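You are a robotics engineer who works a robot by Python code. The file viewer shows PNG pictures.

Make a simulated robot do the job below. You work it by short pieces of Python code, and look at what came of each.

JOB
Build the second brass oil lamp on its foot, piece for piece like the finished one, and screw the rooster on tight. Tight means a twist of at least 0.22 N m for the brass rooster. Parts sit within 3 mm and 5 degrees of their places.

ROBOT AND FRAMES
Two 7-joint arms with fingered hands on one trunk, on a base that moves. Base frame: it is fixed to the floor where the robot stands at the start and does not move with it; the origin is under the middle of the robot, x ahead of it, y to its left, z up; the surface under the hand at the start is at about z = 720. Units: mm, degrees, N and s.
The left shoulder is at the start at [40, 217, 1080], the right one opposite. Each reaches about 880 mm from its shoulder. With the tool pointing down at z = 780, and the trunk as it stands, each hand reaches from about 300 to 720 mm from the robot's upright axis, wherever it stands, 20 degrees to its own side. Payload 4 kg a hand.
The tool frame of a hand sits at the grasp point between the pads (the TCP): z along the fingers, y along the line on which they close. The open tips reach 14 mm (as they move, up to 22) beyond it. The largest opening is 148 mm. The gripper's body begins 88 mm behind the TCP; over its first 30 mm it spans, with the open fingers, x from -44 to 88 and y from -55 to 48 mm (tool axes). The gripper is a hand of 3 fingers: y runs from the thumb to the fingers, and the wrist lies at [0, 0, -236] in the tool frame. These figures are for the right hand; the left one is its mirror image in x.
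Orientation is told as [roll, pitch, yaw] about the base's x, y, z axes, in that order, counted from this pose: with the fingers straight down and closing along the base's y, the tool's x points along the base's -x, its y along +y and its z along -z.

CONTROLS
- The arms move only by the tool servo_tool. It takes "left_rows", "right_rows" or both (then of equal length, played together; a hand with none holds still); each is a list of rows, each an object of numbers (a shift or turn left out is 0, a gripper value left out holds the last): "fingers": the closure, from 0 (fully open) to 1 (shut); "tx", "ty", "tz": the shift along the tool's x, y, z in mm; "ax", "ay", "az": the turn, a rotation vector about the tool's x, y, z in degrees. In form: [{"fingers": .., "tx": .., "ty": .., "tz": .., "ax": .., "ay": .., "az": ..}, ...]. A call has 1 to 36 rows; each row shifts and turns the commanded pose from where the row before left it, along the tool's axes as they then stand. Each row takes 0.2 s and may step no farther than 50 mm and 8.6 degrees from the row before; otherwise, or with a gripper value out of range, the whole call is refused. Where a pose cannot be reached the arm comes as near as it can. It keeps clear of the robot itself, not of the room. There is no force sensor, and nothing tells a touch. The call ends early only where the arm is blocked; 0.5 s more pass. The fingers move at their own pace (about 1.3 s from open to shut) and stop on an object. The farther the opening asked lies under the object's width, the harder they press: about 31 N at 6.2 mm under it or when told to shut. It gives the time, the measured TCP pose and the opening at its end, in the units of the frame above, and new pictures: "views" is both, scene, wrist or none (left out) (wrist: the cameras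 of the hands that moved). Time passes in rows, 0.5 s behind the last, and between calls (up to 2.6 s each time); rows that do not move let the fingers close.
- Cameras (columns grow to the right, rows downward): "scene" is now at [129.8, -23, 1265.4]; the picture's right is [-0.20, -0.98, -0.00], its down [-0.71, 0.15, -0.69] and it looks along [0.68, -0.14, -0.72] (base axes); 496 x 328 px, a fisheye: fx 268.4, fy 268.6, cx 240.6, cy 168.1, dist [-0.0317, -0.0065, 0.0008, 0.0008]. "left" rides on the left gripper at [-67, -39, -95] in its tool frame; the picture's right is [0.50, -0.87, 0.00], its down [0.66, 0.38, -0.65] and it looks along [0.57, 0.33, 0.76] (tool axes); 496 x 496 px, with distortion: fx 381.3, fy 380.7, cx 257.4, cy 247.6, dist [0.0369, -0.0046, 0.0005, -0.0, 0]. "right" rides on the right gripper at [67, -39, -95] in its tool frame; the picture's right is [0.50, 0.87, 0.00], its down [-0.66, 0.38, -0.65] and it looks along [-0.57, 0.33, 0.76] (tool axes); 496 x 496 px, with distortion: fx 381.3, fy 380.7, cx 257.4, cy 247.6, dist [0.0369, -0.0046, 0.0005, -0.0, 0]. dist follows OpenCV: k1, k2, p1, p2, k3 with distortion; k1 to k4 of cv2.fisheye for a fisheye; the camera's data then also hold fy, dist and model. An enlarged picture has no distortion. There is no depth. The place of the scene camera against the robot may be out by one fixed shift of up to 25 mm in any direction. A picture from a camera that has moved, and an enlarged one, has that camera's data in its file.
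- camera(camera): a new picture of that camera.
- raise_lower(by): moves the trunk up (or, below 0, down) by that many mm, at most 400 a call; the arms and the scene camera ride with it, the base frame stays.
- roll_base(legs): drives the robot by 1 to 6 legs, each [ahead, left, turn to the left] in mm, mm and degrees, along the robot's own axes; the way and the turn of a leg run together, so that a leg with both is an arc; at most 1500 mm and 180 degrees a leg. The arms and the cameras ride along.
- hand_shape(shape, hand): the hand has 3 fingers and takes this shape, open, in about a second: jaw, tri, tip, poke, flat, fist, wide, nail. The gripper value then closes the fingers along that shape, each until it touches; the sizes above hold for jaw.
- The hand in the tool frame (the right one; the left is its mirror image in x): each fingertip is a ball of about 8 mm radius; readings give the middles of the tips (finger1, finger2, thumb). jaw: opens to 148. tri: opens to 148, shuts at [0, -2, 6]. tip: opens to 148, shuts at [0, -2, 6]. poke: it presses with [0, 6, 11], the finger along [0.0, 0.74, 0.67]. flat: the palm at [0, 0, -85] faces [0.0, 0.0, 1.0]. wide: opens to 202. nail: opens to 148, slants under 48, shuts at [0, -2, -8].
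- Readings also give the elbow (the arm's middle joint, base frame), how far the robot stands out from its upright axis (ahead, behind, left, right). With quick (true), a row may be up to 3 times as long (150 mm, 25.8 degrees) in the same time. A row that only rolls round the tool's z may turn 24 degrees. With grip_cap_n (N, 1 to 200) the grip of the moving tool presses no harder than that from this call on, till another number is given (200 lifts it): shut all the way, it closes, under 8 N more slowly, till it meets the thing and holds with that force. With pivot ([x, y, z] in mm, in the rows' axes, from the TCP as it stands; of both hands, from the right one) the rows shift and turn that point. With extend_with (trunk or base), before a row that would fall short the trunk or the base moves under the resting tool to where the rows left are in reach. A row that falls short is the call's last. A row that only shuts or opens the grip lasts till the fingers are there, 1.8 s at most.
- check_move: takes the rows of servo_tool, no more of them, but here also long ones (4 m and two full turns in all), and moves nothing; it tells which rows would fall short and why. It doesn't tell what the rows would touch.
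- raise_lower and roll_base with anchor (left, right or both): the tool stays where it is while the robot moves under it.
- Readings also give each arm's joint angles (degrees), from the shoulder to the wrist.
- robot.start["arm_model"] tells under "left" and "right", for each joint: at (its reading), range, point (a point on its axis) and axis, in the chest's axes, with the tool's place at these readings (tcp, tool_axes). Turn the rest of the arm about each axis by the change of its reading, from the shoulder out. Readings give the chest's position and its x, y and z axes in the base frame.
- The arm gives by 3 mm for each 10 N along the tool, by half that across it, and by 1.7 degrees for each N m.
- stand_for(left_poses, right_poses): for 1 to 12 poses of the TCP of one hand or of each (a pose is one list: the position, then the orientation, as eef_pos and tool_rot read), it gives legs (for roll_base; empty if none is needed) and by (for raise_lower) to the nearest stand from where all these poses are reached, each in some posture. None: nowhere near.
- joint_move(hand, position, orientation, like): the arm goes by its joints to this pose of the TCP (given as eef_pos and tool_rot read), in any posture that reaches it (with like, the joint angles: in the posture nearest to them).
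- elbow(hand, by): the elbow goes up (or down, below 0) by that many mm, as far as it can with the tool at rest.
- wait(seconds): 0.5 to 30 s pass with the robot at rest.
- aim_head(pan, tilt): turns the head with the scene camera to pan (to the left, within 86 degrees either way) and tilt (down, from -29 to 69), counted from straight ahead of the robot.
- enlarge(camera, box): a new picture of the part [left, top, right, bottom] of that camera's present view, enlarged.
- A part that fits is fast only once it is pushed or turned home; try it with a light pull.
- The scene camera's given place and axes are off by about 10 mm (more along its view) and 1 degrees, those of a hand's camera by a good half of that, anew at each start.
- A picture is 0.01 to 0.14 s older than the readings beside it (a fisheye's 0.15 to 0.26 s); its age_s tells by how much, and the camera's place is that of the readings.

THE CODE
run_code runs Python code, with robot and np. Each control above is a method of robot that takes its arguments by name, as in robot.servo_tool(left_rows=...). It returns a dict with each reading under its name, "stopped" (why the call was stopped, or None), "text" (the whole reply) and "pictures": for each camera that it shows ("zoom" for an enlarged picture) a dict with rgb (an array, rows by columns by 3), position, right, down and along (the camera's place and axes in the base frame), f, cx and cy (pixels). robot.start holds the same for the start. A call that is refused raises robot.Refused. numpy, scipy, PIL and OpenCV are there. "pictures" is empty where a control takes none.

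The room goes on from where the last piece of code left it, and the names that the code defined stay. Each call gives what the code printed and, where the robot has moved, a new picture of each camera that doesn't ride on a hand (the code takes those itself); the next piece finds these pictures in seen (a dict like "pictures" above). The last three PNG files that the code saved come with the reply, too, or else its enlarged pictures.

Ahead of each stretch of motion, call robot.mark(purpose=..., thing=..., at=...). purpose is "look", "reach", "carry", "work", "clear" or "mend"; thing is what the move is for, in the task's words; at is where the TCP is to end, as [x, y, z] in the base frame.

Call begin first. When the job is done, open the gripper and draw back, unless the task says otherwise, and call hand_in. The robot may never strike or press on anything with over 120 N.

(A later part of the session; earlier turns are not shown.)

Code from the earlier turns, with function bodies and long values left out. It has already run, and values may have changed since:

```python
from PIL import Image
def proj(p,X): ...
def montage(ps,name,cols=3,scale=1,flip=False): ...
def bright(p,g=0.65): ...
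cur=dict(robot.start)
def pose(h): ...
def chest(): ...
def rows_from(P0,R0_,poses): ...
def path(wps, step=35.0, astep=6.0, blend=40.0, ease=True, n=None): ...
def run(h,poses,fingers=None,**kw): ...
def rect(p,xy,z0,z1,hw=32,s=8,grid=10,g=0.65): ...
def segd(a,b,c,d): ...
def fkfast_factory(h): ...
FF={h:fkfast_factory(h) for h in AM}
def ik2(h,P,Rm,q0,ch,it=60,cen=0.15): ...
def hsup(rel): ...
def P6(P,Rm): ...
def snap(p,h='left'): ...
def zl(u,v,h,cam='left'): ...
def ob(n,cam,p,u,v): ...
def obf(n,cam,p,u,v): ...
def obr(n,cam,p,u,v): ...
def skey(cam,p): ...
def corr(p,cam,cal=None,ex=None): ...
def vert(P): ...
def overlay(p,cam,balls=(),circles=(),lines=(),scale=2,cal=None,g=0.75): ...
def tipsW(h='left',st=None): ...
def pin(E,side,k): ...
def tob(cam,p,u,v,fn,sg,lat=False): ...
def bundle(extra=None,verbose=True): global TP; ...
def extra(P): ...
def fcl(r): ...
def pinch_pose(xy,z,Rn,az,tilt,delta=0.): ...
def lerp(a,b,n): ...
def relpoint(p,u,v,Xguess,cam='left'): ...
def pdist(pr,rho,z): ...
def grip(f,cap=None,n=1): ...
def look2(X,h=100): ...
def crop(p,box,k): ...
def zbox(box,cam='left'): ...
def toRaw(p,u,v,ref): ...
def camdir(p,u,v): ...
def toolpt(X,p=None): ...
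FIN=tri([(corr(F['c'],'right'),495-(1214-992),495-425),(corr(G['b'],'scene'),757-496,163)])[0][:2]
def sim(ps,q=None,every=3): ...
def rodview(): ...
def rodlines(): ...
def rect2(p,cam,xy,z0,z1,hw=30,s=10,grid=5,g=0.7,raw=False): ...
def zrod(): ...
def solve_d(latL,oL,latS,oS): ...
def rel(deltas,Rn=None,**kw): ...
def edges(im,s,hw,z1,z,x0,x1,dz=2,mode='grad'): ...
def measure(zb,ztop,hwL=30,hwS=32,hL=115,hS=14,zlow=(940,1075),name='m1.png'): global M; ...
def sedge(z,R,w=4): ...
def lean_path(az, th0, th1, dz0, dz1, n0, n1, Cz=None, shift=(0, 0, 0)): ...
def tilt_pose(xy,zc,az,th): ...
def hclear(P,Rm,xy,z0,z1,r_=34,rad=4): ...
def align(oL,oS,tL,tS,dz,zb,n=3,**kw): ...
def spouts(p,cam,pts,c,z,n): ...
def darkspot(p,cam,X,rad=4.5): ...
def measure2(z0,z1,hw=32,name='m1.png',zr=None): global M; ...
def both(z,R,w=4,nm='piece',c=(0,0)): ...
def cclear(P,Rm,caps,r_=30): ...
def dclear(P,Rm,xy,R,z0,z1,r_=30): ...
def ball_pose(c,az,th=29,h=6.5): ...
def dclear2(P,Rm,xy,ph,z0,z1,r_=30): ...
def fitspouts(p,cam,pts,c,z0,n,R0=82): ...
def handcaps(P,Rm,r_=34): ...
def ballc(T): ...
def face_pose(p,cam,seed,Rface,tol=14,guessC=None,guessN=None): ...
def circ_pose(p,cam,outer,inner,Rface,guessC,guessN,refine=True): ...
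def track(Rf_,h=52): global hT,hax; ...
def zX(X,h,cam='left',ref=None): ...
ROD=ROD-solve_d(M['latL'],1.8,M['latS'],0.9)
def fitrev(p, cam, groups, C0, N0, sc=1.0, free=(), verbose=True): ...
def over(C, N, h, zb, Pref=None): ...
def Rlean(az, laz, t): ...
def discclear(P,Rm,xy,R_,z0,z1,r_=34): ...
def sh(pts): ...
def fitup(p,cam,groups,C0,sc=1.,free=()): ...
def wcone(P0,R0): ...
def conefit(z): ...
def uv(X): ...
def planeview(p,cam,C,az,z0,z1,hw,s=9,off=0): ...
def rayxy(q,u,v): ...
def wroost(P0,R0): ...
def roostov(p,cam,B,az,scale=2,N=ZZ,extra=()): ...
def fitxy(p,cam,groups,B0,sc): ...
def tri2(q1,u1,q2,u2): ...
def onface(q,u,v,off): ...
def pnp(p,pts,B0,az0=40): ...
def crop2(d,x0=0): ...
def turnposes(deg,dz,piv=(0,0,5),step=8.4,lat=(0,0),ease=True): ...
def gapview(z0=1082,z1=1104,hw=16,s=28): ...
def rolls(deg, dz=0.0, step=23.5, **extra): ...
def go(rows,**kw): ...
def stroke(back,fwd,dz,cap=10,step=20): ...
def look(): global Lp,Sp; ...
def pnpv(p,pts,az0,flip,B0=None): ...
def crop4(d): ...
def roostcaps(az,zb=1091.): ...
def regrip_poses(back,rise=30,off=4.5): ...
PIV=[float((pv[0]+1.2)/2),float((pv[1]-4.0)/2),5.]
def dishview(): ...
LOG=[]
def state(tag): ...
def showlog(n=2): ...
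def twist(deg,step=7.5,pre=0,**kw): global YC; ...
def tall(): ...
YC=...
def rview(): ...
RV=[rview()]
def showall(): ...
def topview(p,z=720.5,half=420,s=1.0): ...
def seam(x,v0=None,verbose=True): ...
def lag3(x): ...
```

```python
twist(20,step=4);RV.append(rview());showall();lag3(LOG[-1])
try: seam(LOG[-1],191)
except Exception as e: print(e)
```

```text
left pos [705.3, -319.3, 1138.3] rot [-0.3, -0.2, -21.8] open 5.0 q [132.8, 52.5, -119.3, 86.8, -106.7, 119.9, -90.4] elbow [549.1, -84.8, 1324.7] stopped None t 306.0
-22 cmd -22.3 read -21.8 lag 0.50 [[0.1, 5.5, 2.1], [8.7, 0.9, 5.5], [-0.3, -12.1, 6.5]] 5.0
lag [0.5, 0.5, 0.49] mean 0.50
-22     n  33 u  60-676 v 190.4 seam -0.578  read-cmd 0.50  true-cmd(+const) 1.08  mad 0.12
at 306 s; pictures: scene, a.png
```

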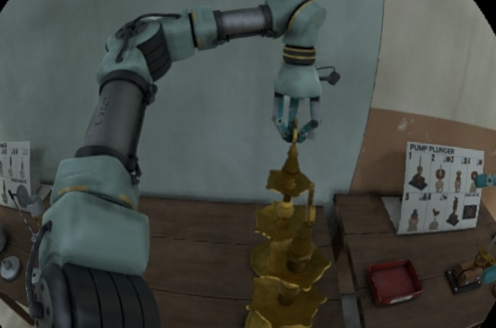

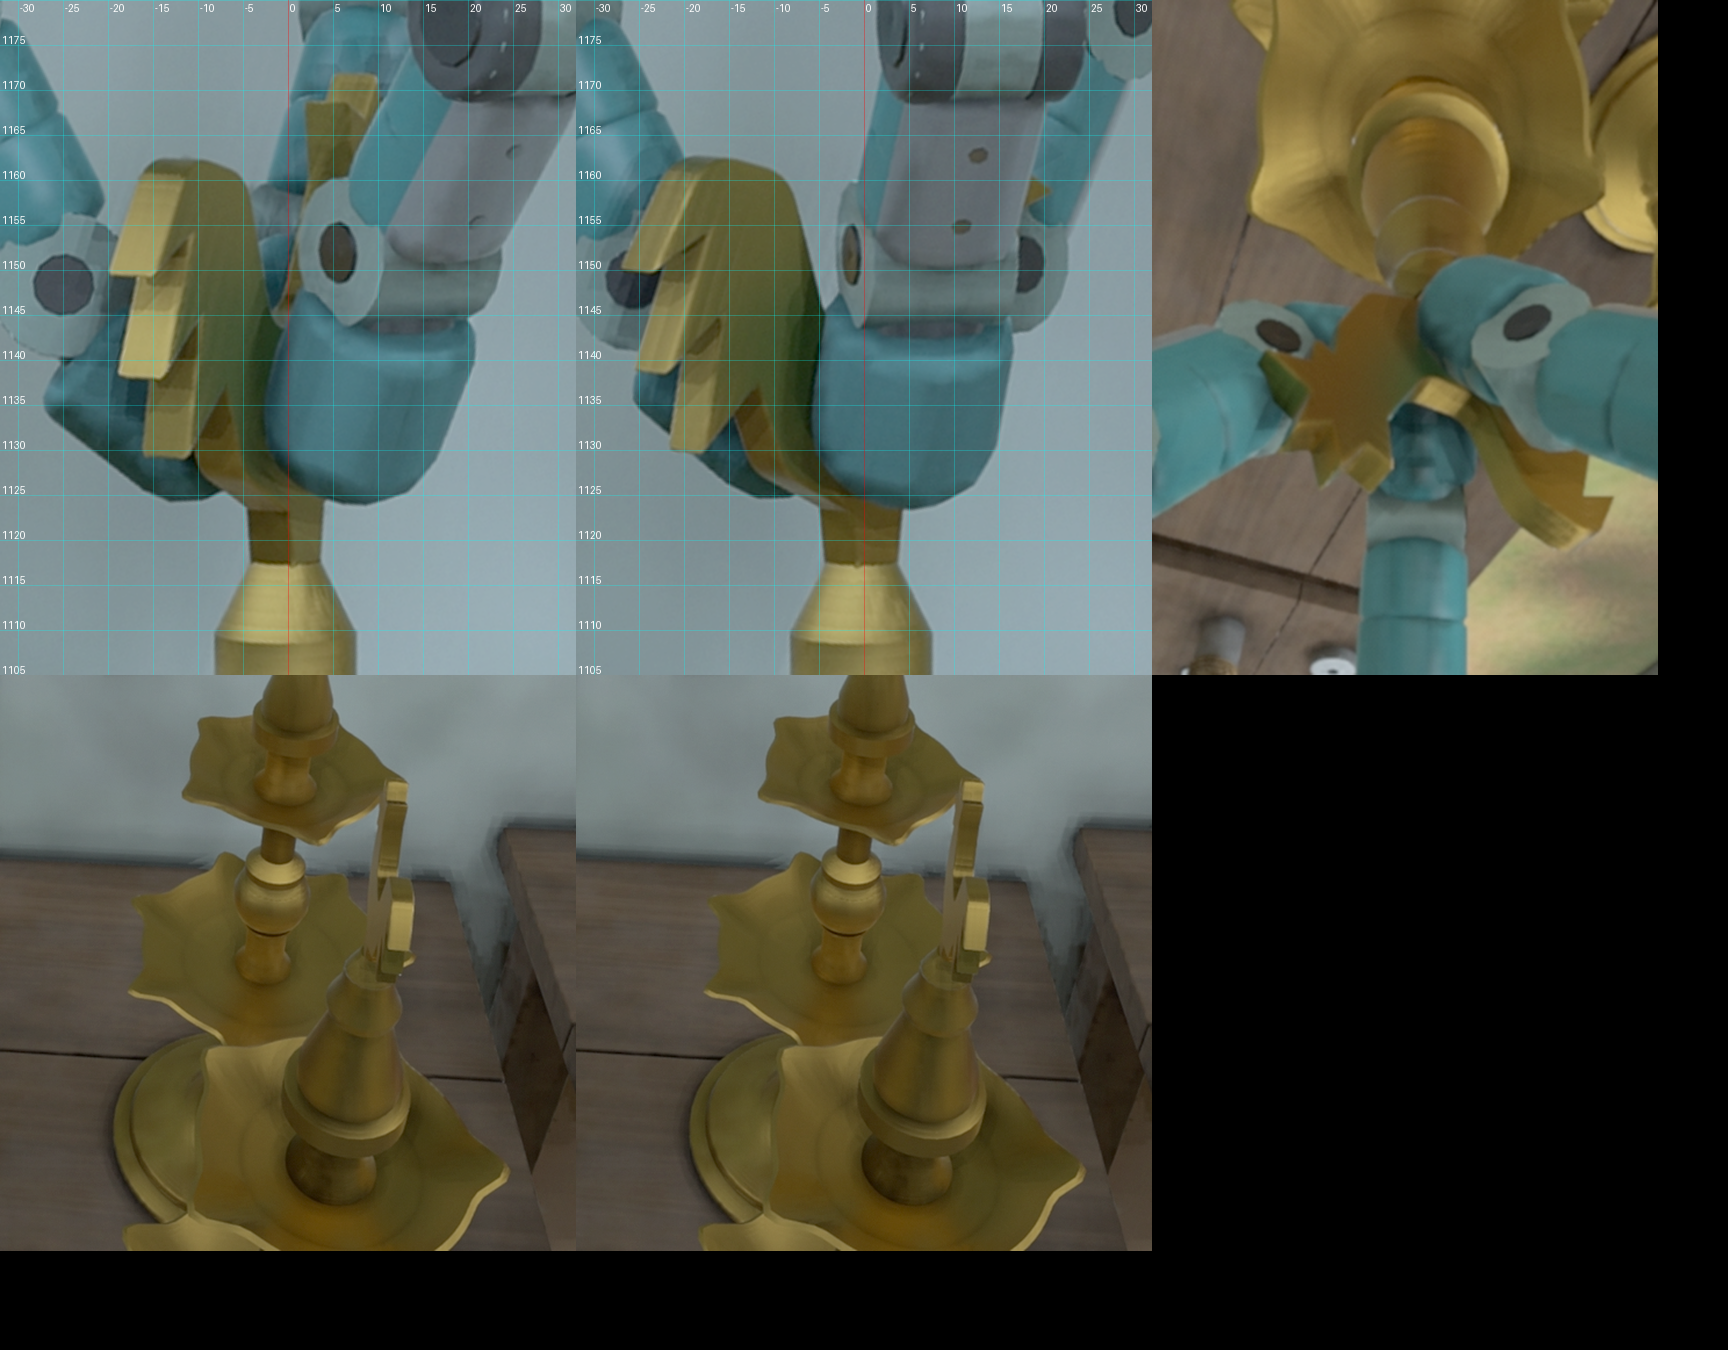

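```python
twist(30,step=4.3);RV.append(rview());showall();lag3(LOG[-1])
try: seam(LOG[-1],191)
except Exception as e: print(e)
measure2(1085,1180,hw=42,zr=[])
```

```text
left pos [707.2, -321.2, 1138.1] rot [-0.5, -0.1, -51.7] open 5.1 q [133.7, 51.6, -121.5, 85.8, -104.7, 118.5, -120.6] elbow [547.2, -89.5, 1329.3] stopped None t 308.0
-52 cmd -52.3 read -51.7 lag 0.60 [[0.8, 5.0, 3.1], [8.1, -0.5, 4.7], [-0.2, -12.6, 6.2]] 5.1
lag [0.6, 0.54, 0.45] mean 0.53
-52     n  35 u 400-580 v 189.0 seam -0.732  read-cmd 0.60  true-cmd(+const) 1.33  mad 0.07
at 308 s; pictures: scene, a.png, m1.png
```

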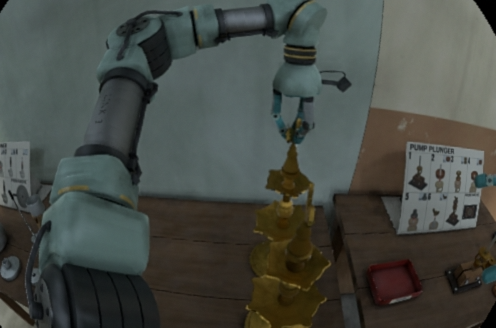

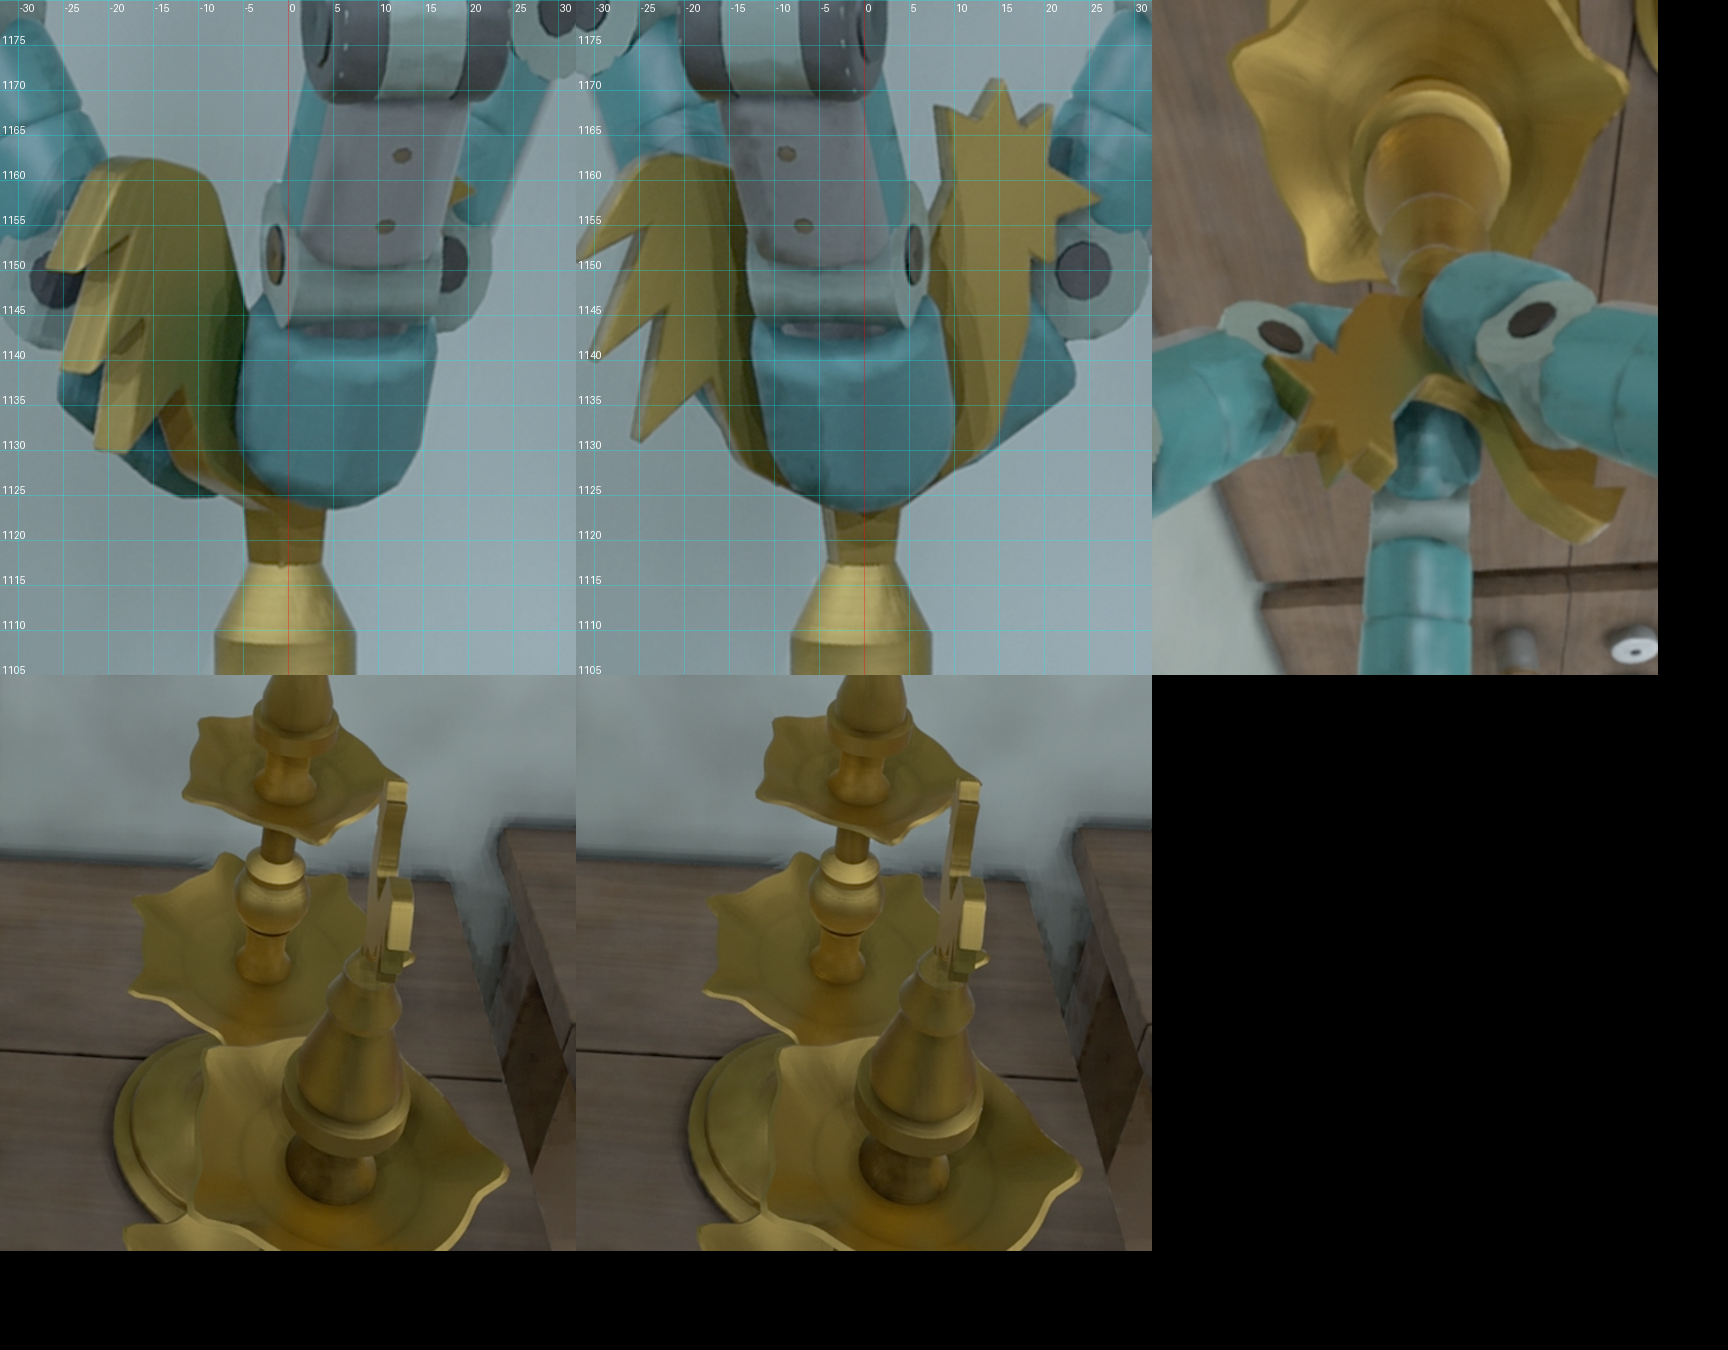

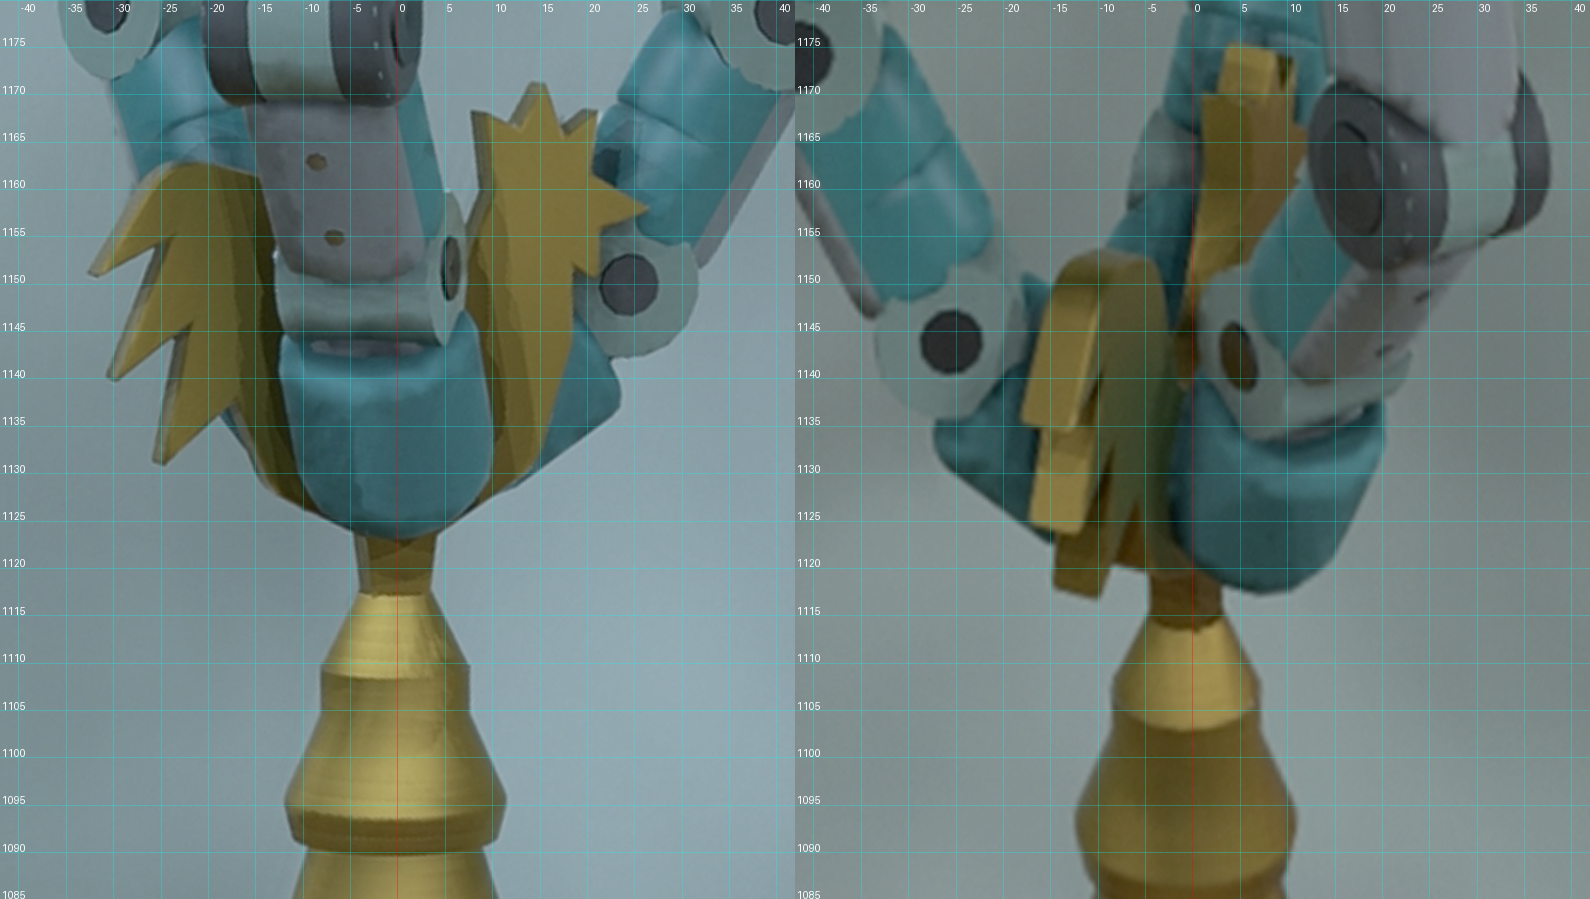

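```python
twist(20,step=4);RV.append(rview());showall();lag3(LOG[-1])
try: seam(LOG[-1],190)
except Exception as e: print(e)
measure2(1085,1180,hw=42,zr=[])
```

```text
left pos [705.4, -323.2, 1138.3] rot [-0.6, -0.1, -71.5] open 5.4 q [134.3, 51.1, -122.7, 86.0, -103.5, 117.8, -139.9] elbow [546.9, -92.3, 1332.0] stopped None t 309.7
-72 cmd -72.3 read -71.5 lag 0.80 [[0.6, 4.3, 3.6], [8.1, -0.5, 5.3], [-0.7, -14.2, 5.5]] 5.4
lag [0.8, 0.74, 0.8] mean 0.78
-72     n  62 u 304-548 v 189.9 seam -0.570  read-cmd 0.80  true-cmd(+const) 1.37  mad 0.09
at 310 s; pictures: scene, a.png, m1.png
```

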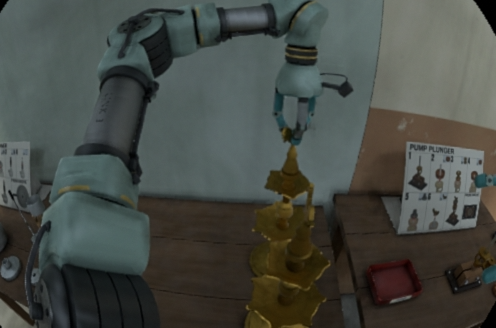

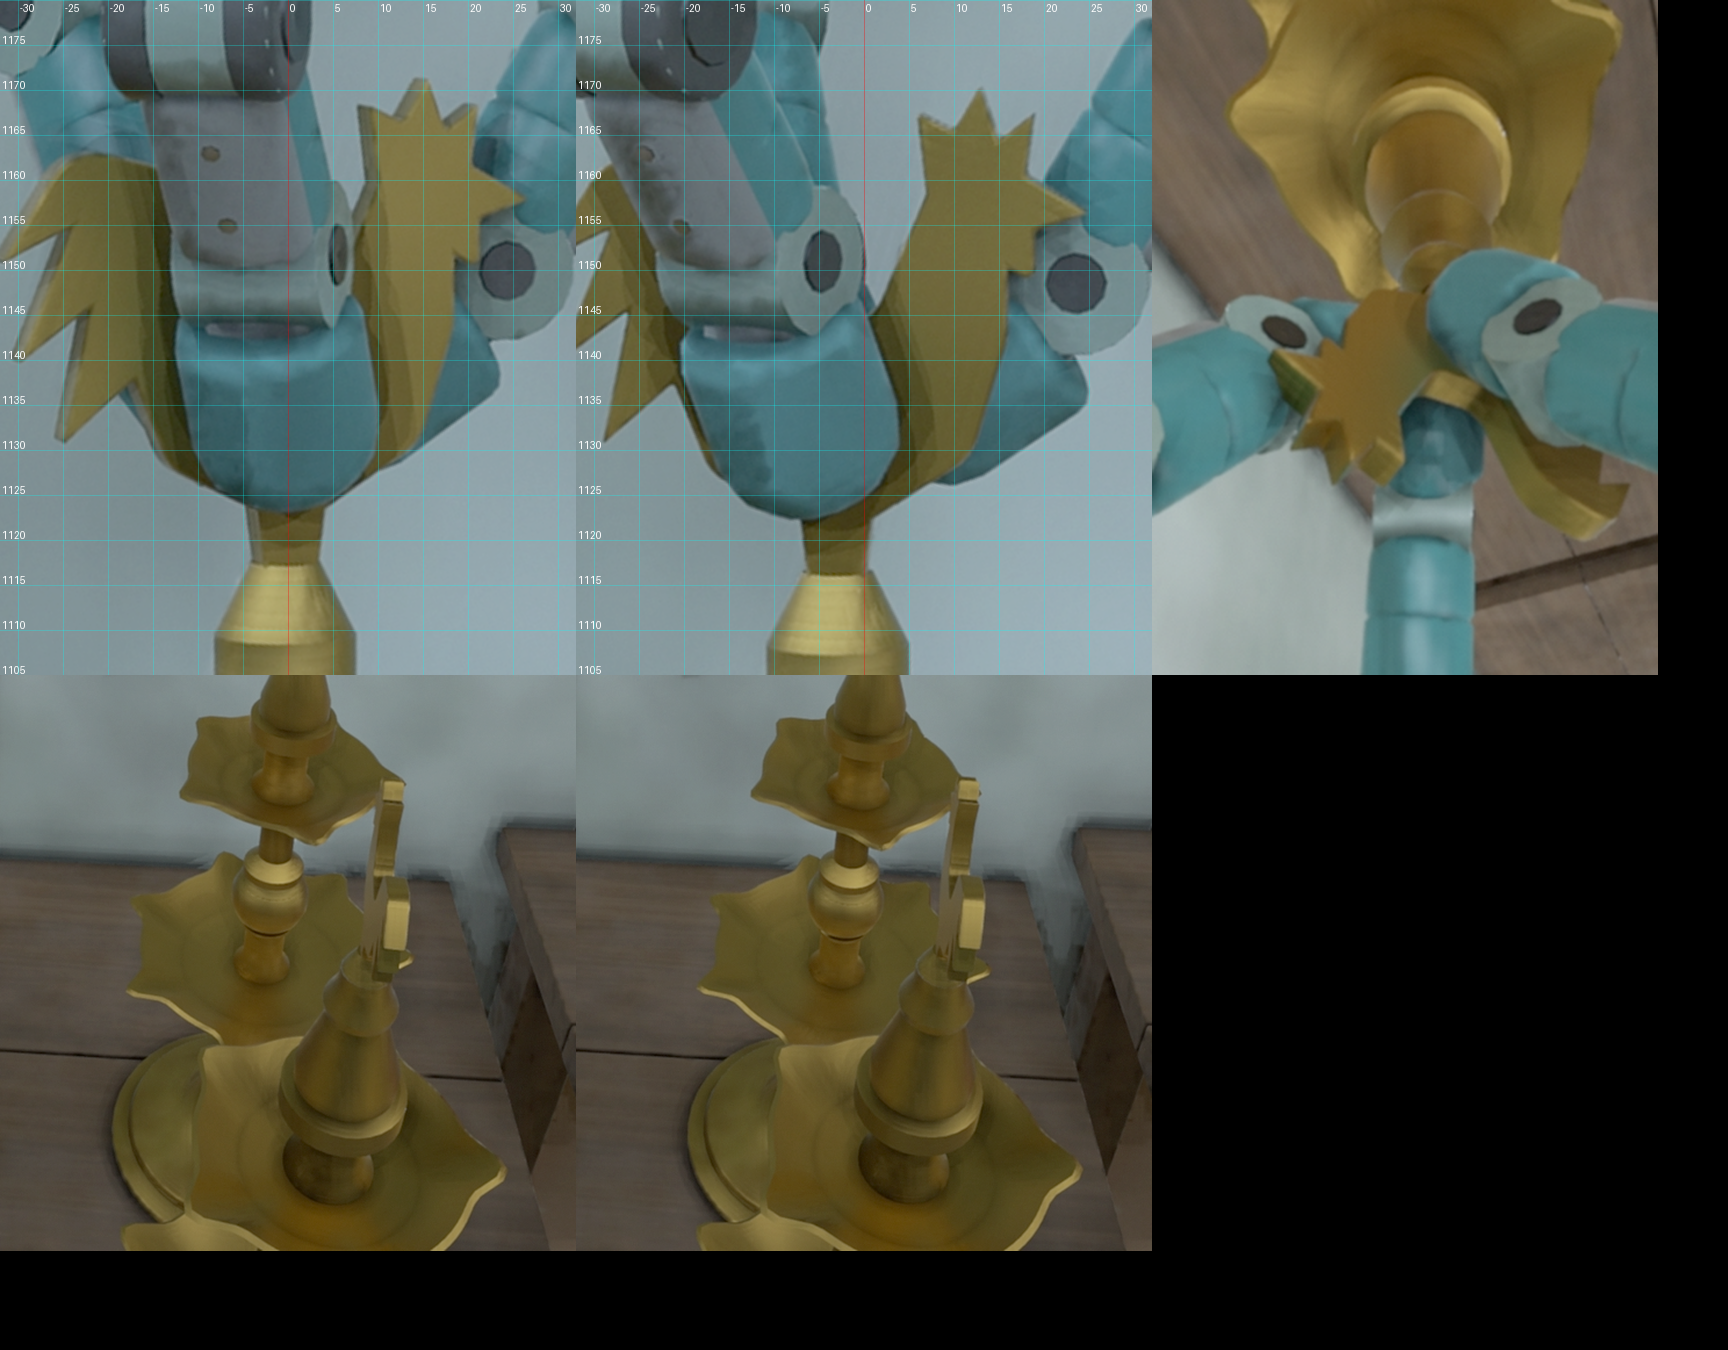

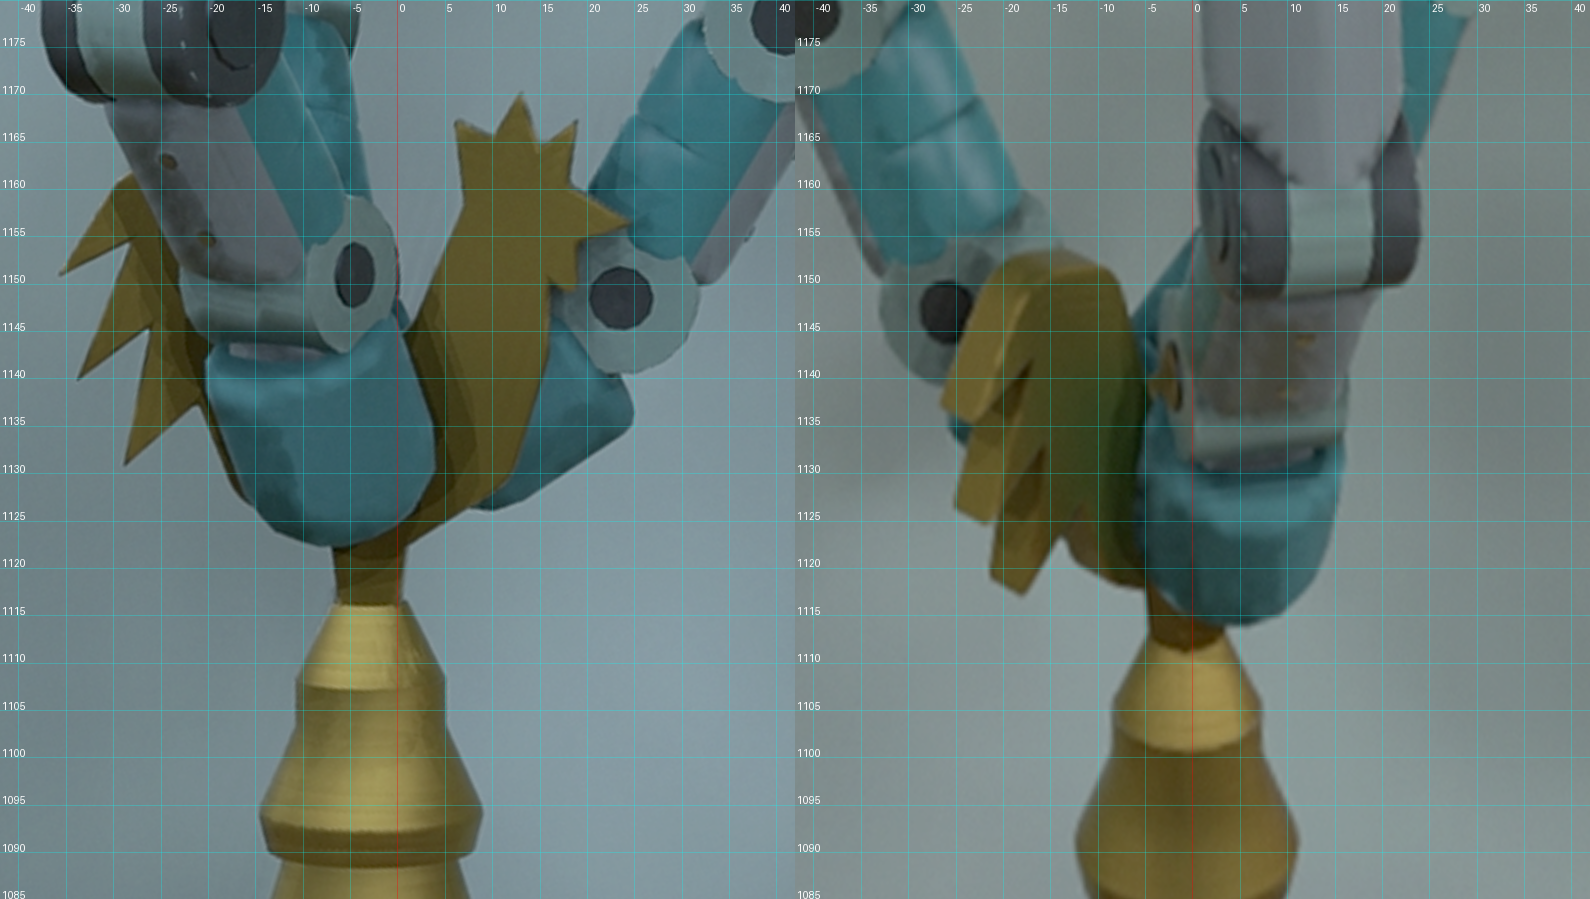

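```python
P0,R0=pose('left')
robot.mark(purpose='clear',thing='brass rooster',at=[640,-225,1215])
rows=[dict(az=-5,fingers=1.0),dict(az=-5,fingers=fcl(13)),dict(az=-5,fingers=fcl(20)),dict(az=-3,fingers=fcl(30)),dict(fingers=fcl(48))]
go(rows,pivot=PIV);YC+=18;state('open');lag3(LOG[-1])
measure2(1075,1180,hw=50,zr=[])
Image.fromarray(bright(LOG[-1]['L'],0.7)).resize((992,992),Image.LANCZOS).save('a.png')
```

```text
left pos [705.3, -322.8, 1139.5] rot [-0.2, -0.4, -54.4] open 79.8 q [133.7, 51.5, -121.4, 86.1, -104.8, 118.4, -122.8] elbow [545.5, -89.5, 1328.9] stopped None t 312.1
open cmd -54.3 read -54.4 lag -0.10 [[-40.8, 23.5, 5.9], [42.2, 23.7, 6.2], [-0.1, -48.1, 6.0]] 79.8
lag [-0.1, -0.09, -0.09] mean -0.09
at 312 s; pictures: scene, m1.png, a.png
```

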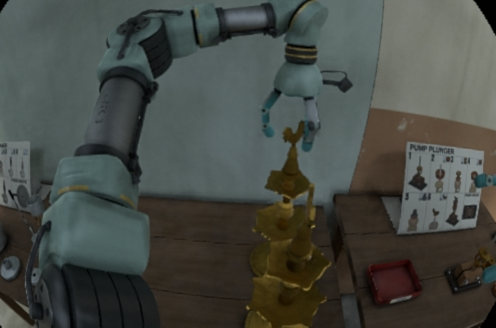

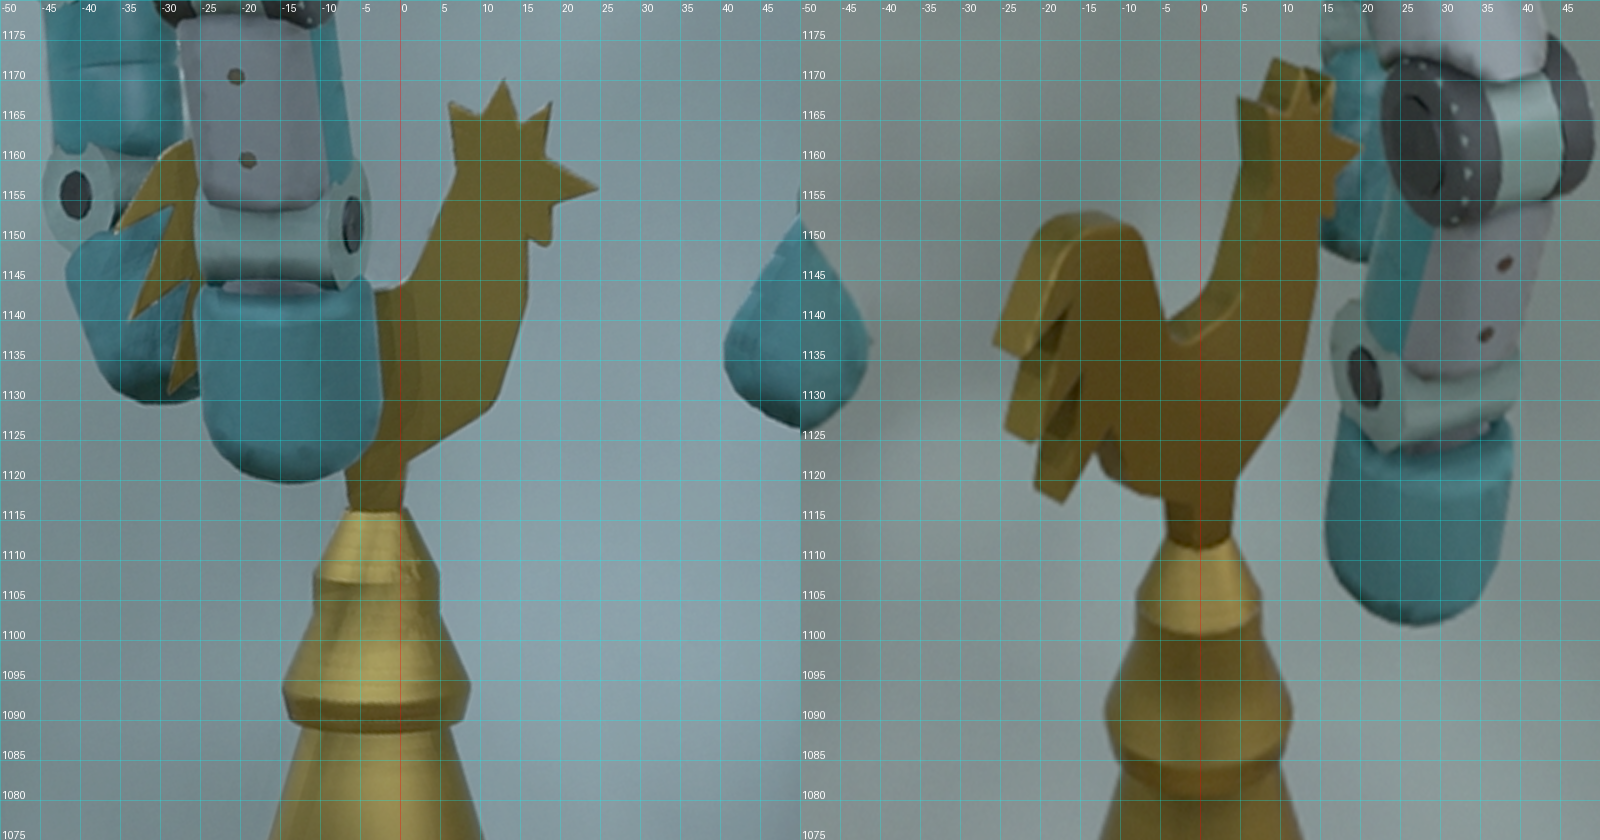

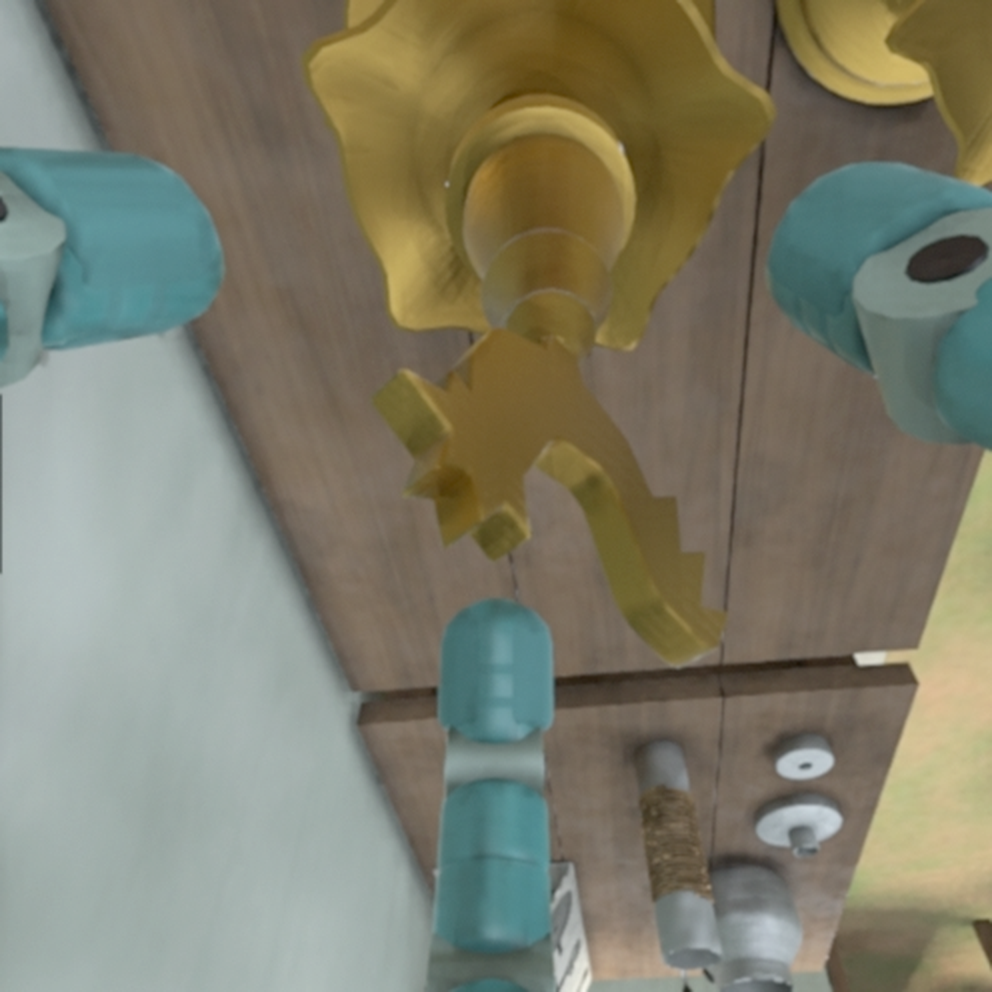

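```python
ROD=ROD-solve_d(M['latL'],-3.0,M['latS'],-0.2);print(ROD)
P0,R0=pose('left')
wps=[(P0,R0),(P0+[0,0,68],R0),(P0+[-35,55,85],R0),(np.array([640,-205,1220.]),R0)]
ps=path(wps,step=30,astep=6,blend=14);sim(ps,every=2)
c=[round(cclear(P,Rm,roostcaps(-39,1090.),52)) for P,Rm in ps];print(c)
t=robot.check_move(left_rows=rows_from(P0,R0,ps))['text'];print(t[:200])
if t.startswith('every row') and min(c)>=5:
    robot.mark(purpose='clear',thing='brass rooster',at=[640,-205,1220])
    run('left',ps)
    Sp=dict(robot.camera(camera='scene')['pictures']['scene'],state=dict(cur));Rp=snap(robot.camera(camera='right')['pictures']['right'],'right')
    ims=[]
    for xy in (ROD,FIN):
        parts=[]
        for z0,z1 in ((1020,1185),(870,1020),(715,870)):
            rr=zX(np.r_[xy,(z0+z1)/2],110 if xy is FIN else 80,'right',Rp);parts.append(rect(corr(rr,'right'),xy,z0,z1,95,3,10,0.65))
        ims.append(np.concatenate(parts,0))
    montage(ims,'a.png',2)
```

```text
[ 696.7 -323.2]
0 [ 705. -323. 1150.] [ 134.   50. -121.   84. -105.  120. -124.] e0 elb [ 549.  -95. 1335.] rod 277 fin 222
2 [ 705. -322. 1198.] [ 139.   47. -123.   77. -106.  127. -132.] e0 elb [ 538. -108. 1361.] rod 318 fin 222
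4 [ 680. -283. 1220.] [ 146.   51. -125.   83. -108.  133. -135.] e0 elb [ 519.  -71. 1366.] rod 348 fin 213
6 [ 653. -232. 1222.] [ 154.   58. -129.   90. -113.  139. -139.] e0 elb [ 497.  -23. 1354.] rod 367 fin 218
8 [ 640. -205. 1220.] [ 159.   62. -131.   93. -116.  143. -142.] e0 elb [ 486.    1. 1343.] rod 376 fin 227
[25, 23, 34, 37, 43, 58, 67, 79, 85]
every row is in reach
left fingertips at the last pose, as now bent (base frame): [[683.0, -223.0, 1214.0], [635.0, -156.0, 1214.0], [601.0, -232.0, 1214.0]]
left pos [639.4, -203.3, 1218.7] rot [-0.2, -0.4, -54.4] open 79.8 q [159.5, 62.7, -131.3, 94.3, -117.3, 143.6, -142.1] elbow [482.3, 3.0, 1336.0] stopped None t 314.4
at 314 s; pictures: scene, a.png
```

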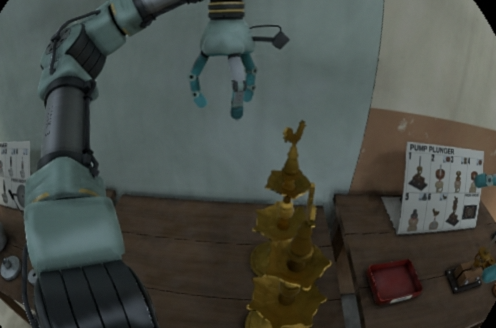

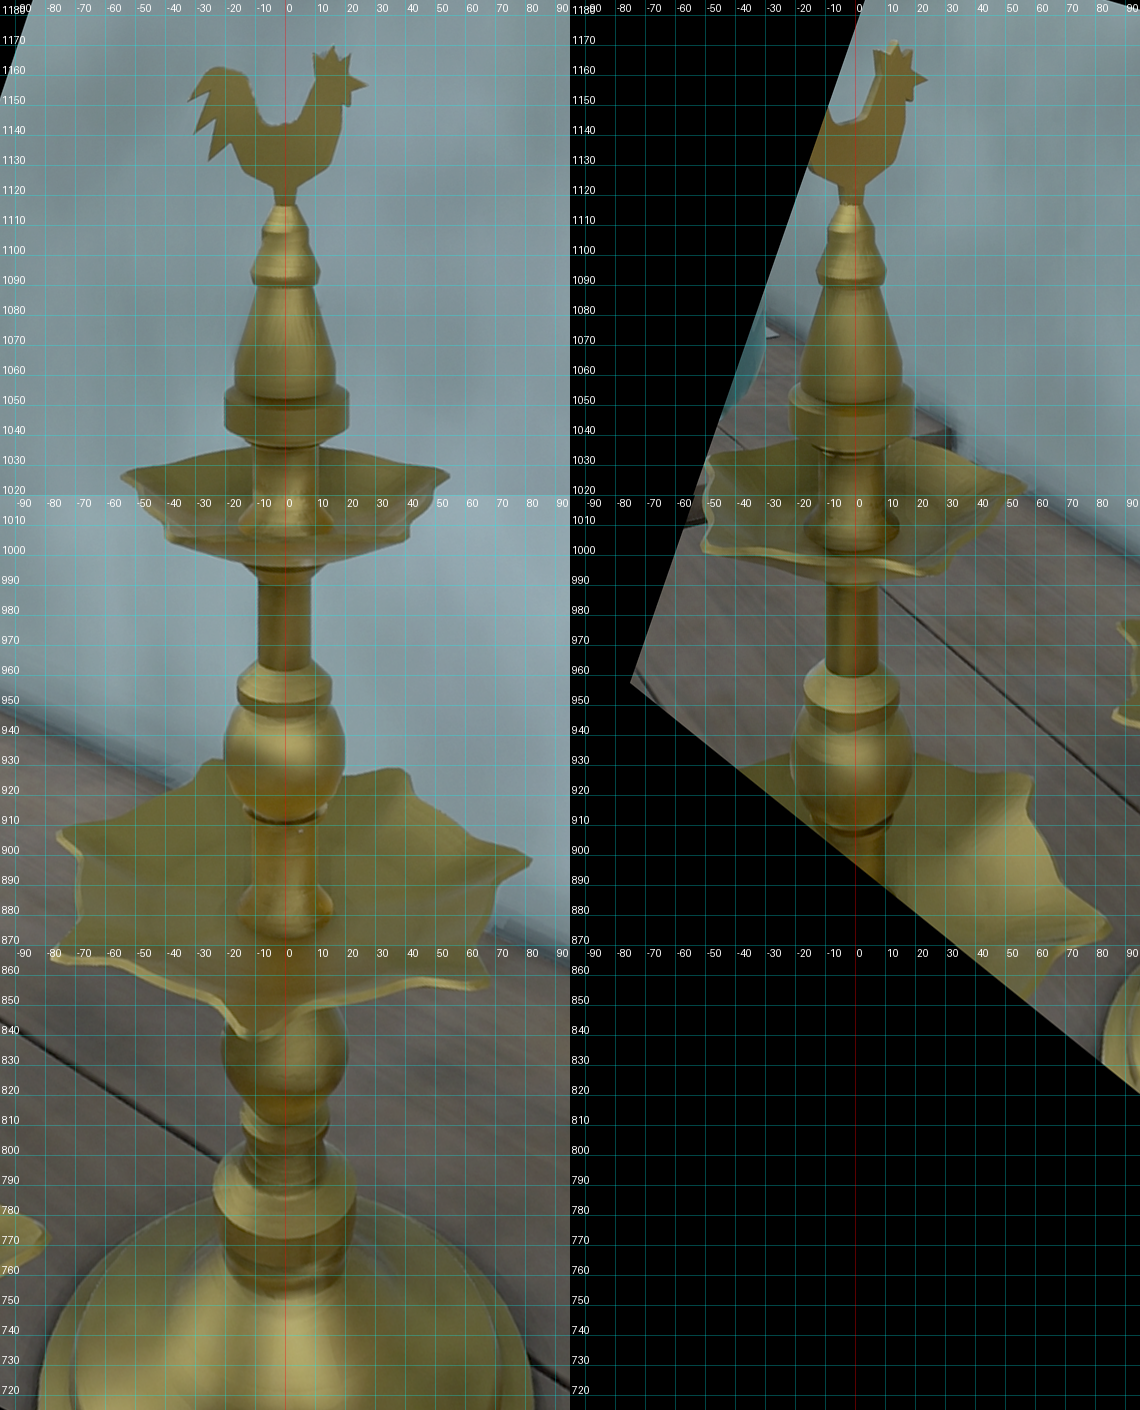

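```python
cands=[]
def scan(o,name,depth=0):
    if isinstance(o,dict):
        if 'rgb' in o and 'position' in o and 'along' in o: cands.append((name,o));return
        if depth<2:
            for k,v in list(o.items())[:40]: scan(v,name+'.'+str(k),depth+1)
    elif isinstance(o,(list,tuple)) and depth<2:
        for i,v in enumerate(o[:60]): scan(v,name+'[%d]'%i,depth+1)
for k,v in list(globals().items()):
    if k not in('cands',) and not k.startswith('_'): scan(v,k)
scan(robot.start,'start')
best=[]
for nm,p in cands:
    try:
        X=np.array([np.r_[FIN,770],np.r_[FIN,870]]);d=X-np.array(p['position'])
        if (d@np.array(p['along'])).min()<50: continue
        u=proj(p,X);H,W=p['rgb'].shape[:2]
        el=np.degrees(np.arcsin(-d[1,2]/np.linalg.norm(d[1])))
        if u.min()>5 and u[:,0].max()<W-5 and u[:,1].max()<H-5 and el<42: best.append((np.linalg.norm(u[0]-u[1]),el,nm,p))
    except Exception: pass
best.sort(key=lambda x:-x[0]);print([(round(a),round(e),n) for a,e,n,_ in best[:6]])
rr=zX(np.r_[ROD,810],60,'right',Rp)
montage([rect(corr(rr,'right'),ROD,735,885,45,5.5,10,0.6)]+[rect(p,FIN,735,885,45,5.5,10,0.6) for _,_,_,p in best[:3]],'a.png',4)
```

```text
[(147, 38, 'Z.z4'), (84, 32, 'R1'), (84, 32, 'OBS[26][2]'), (61, 38, 'Z.fin1'), (52, 38, 'Z.z1'), (31, 38, 'S0')]
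at 314 s; pictures: a.png
```

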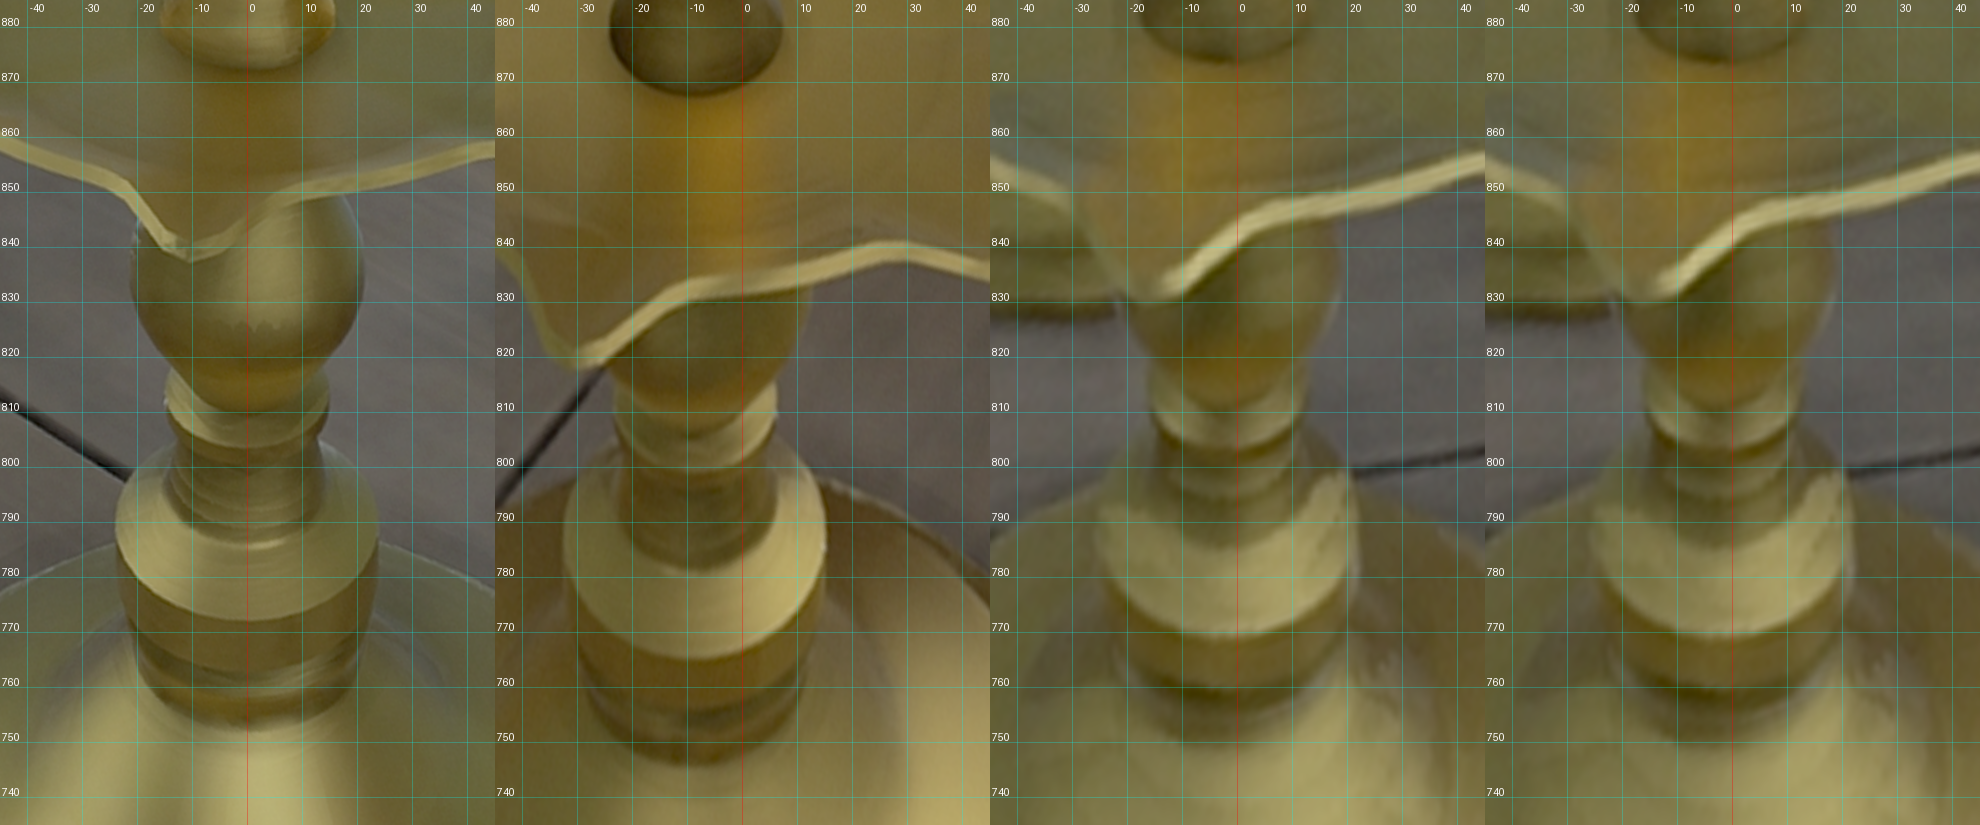

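Request:
hand_in()

```text
Handed in.
```

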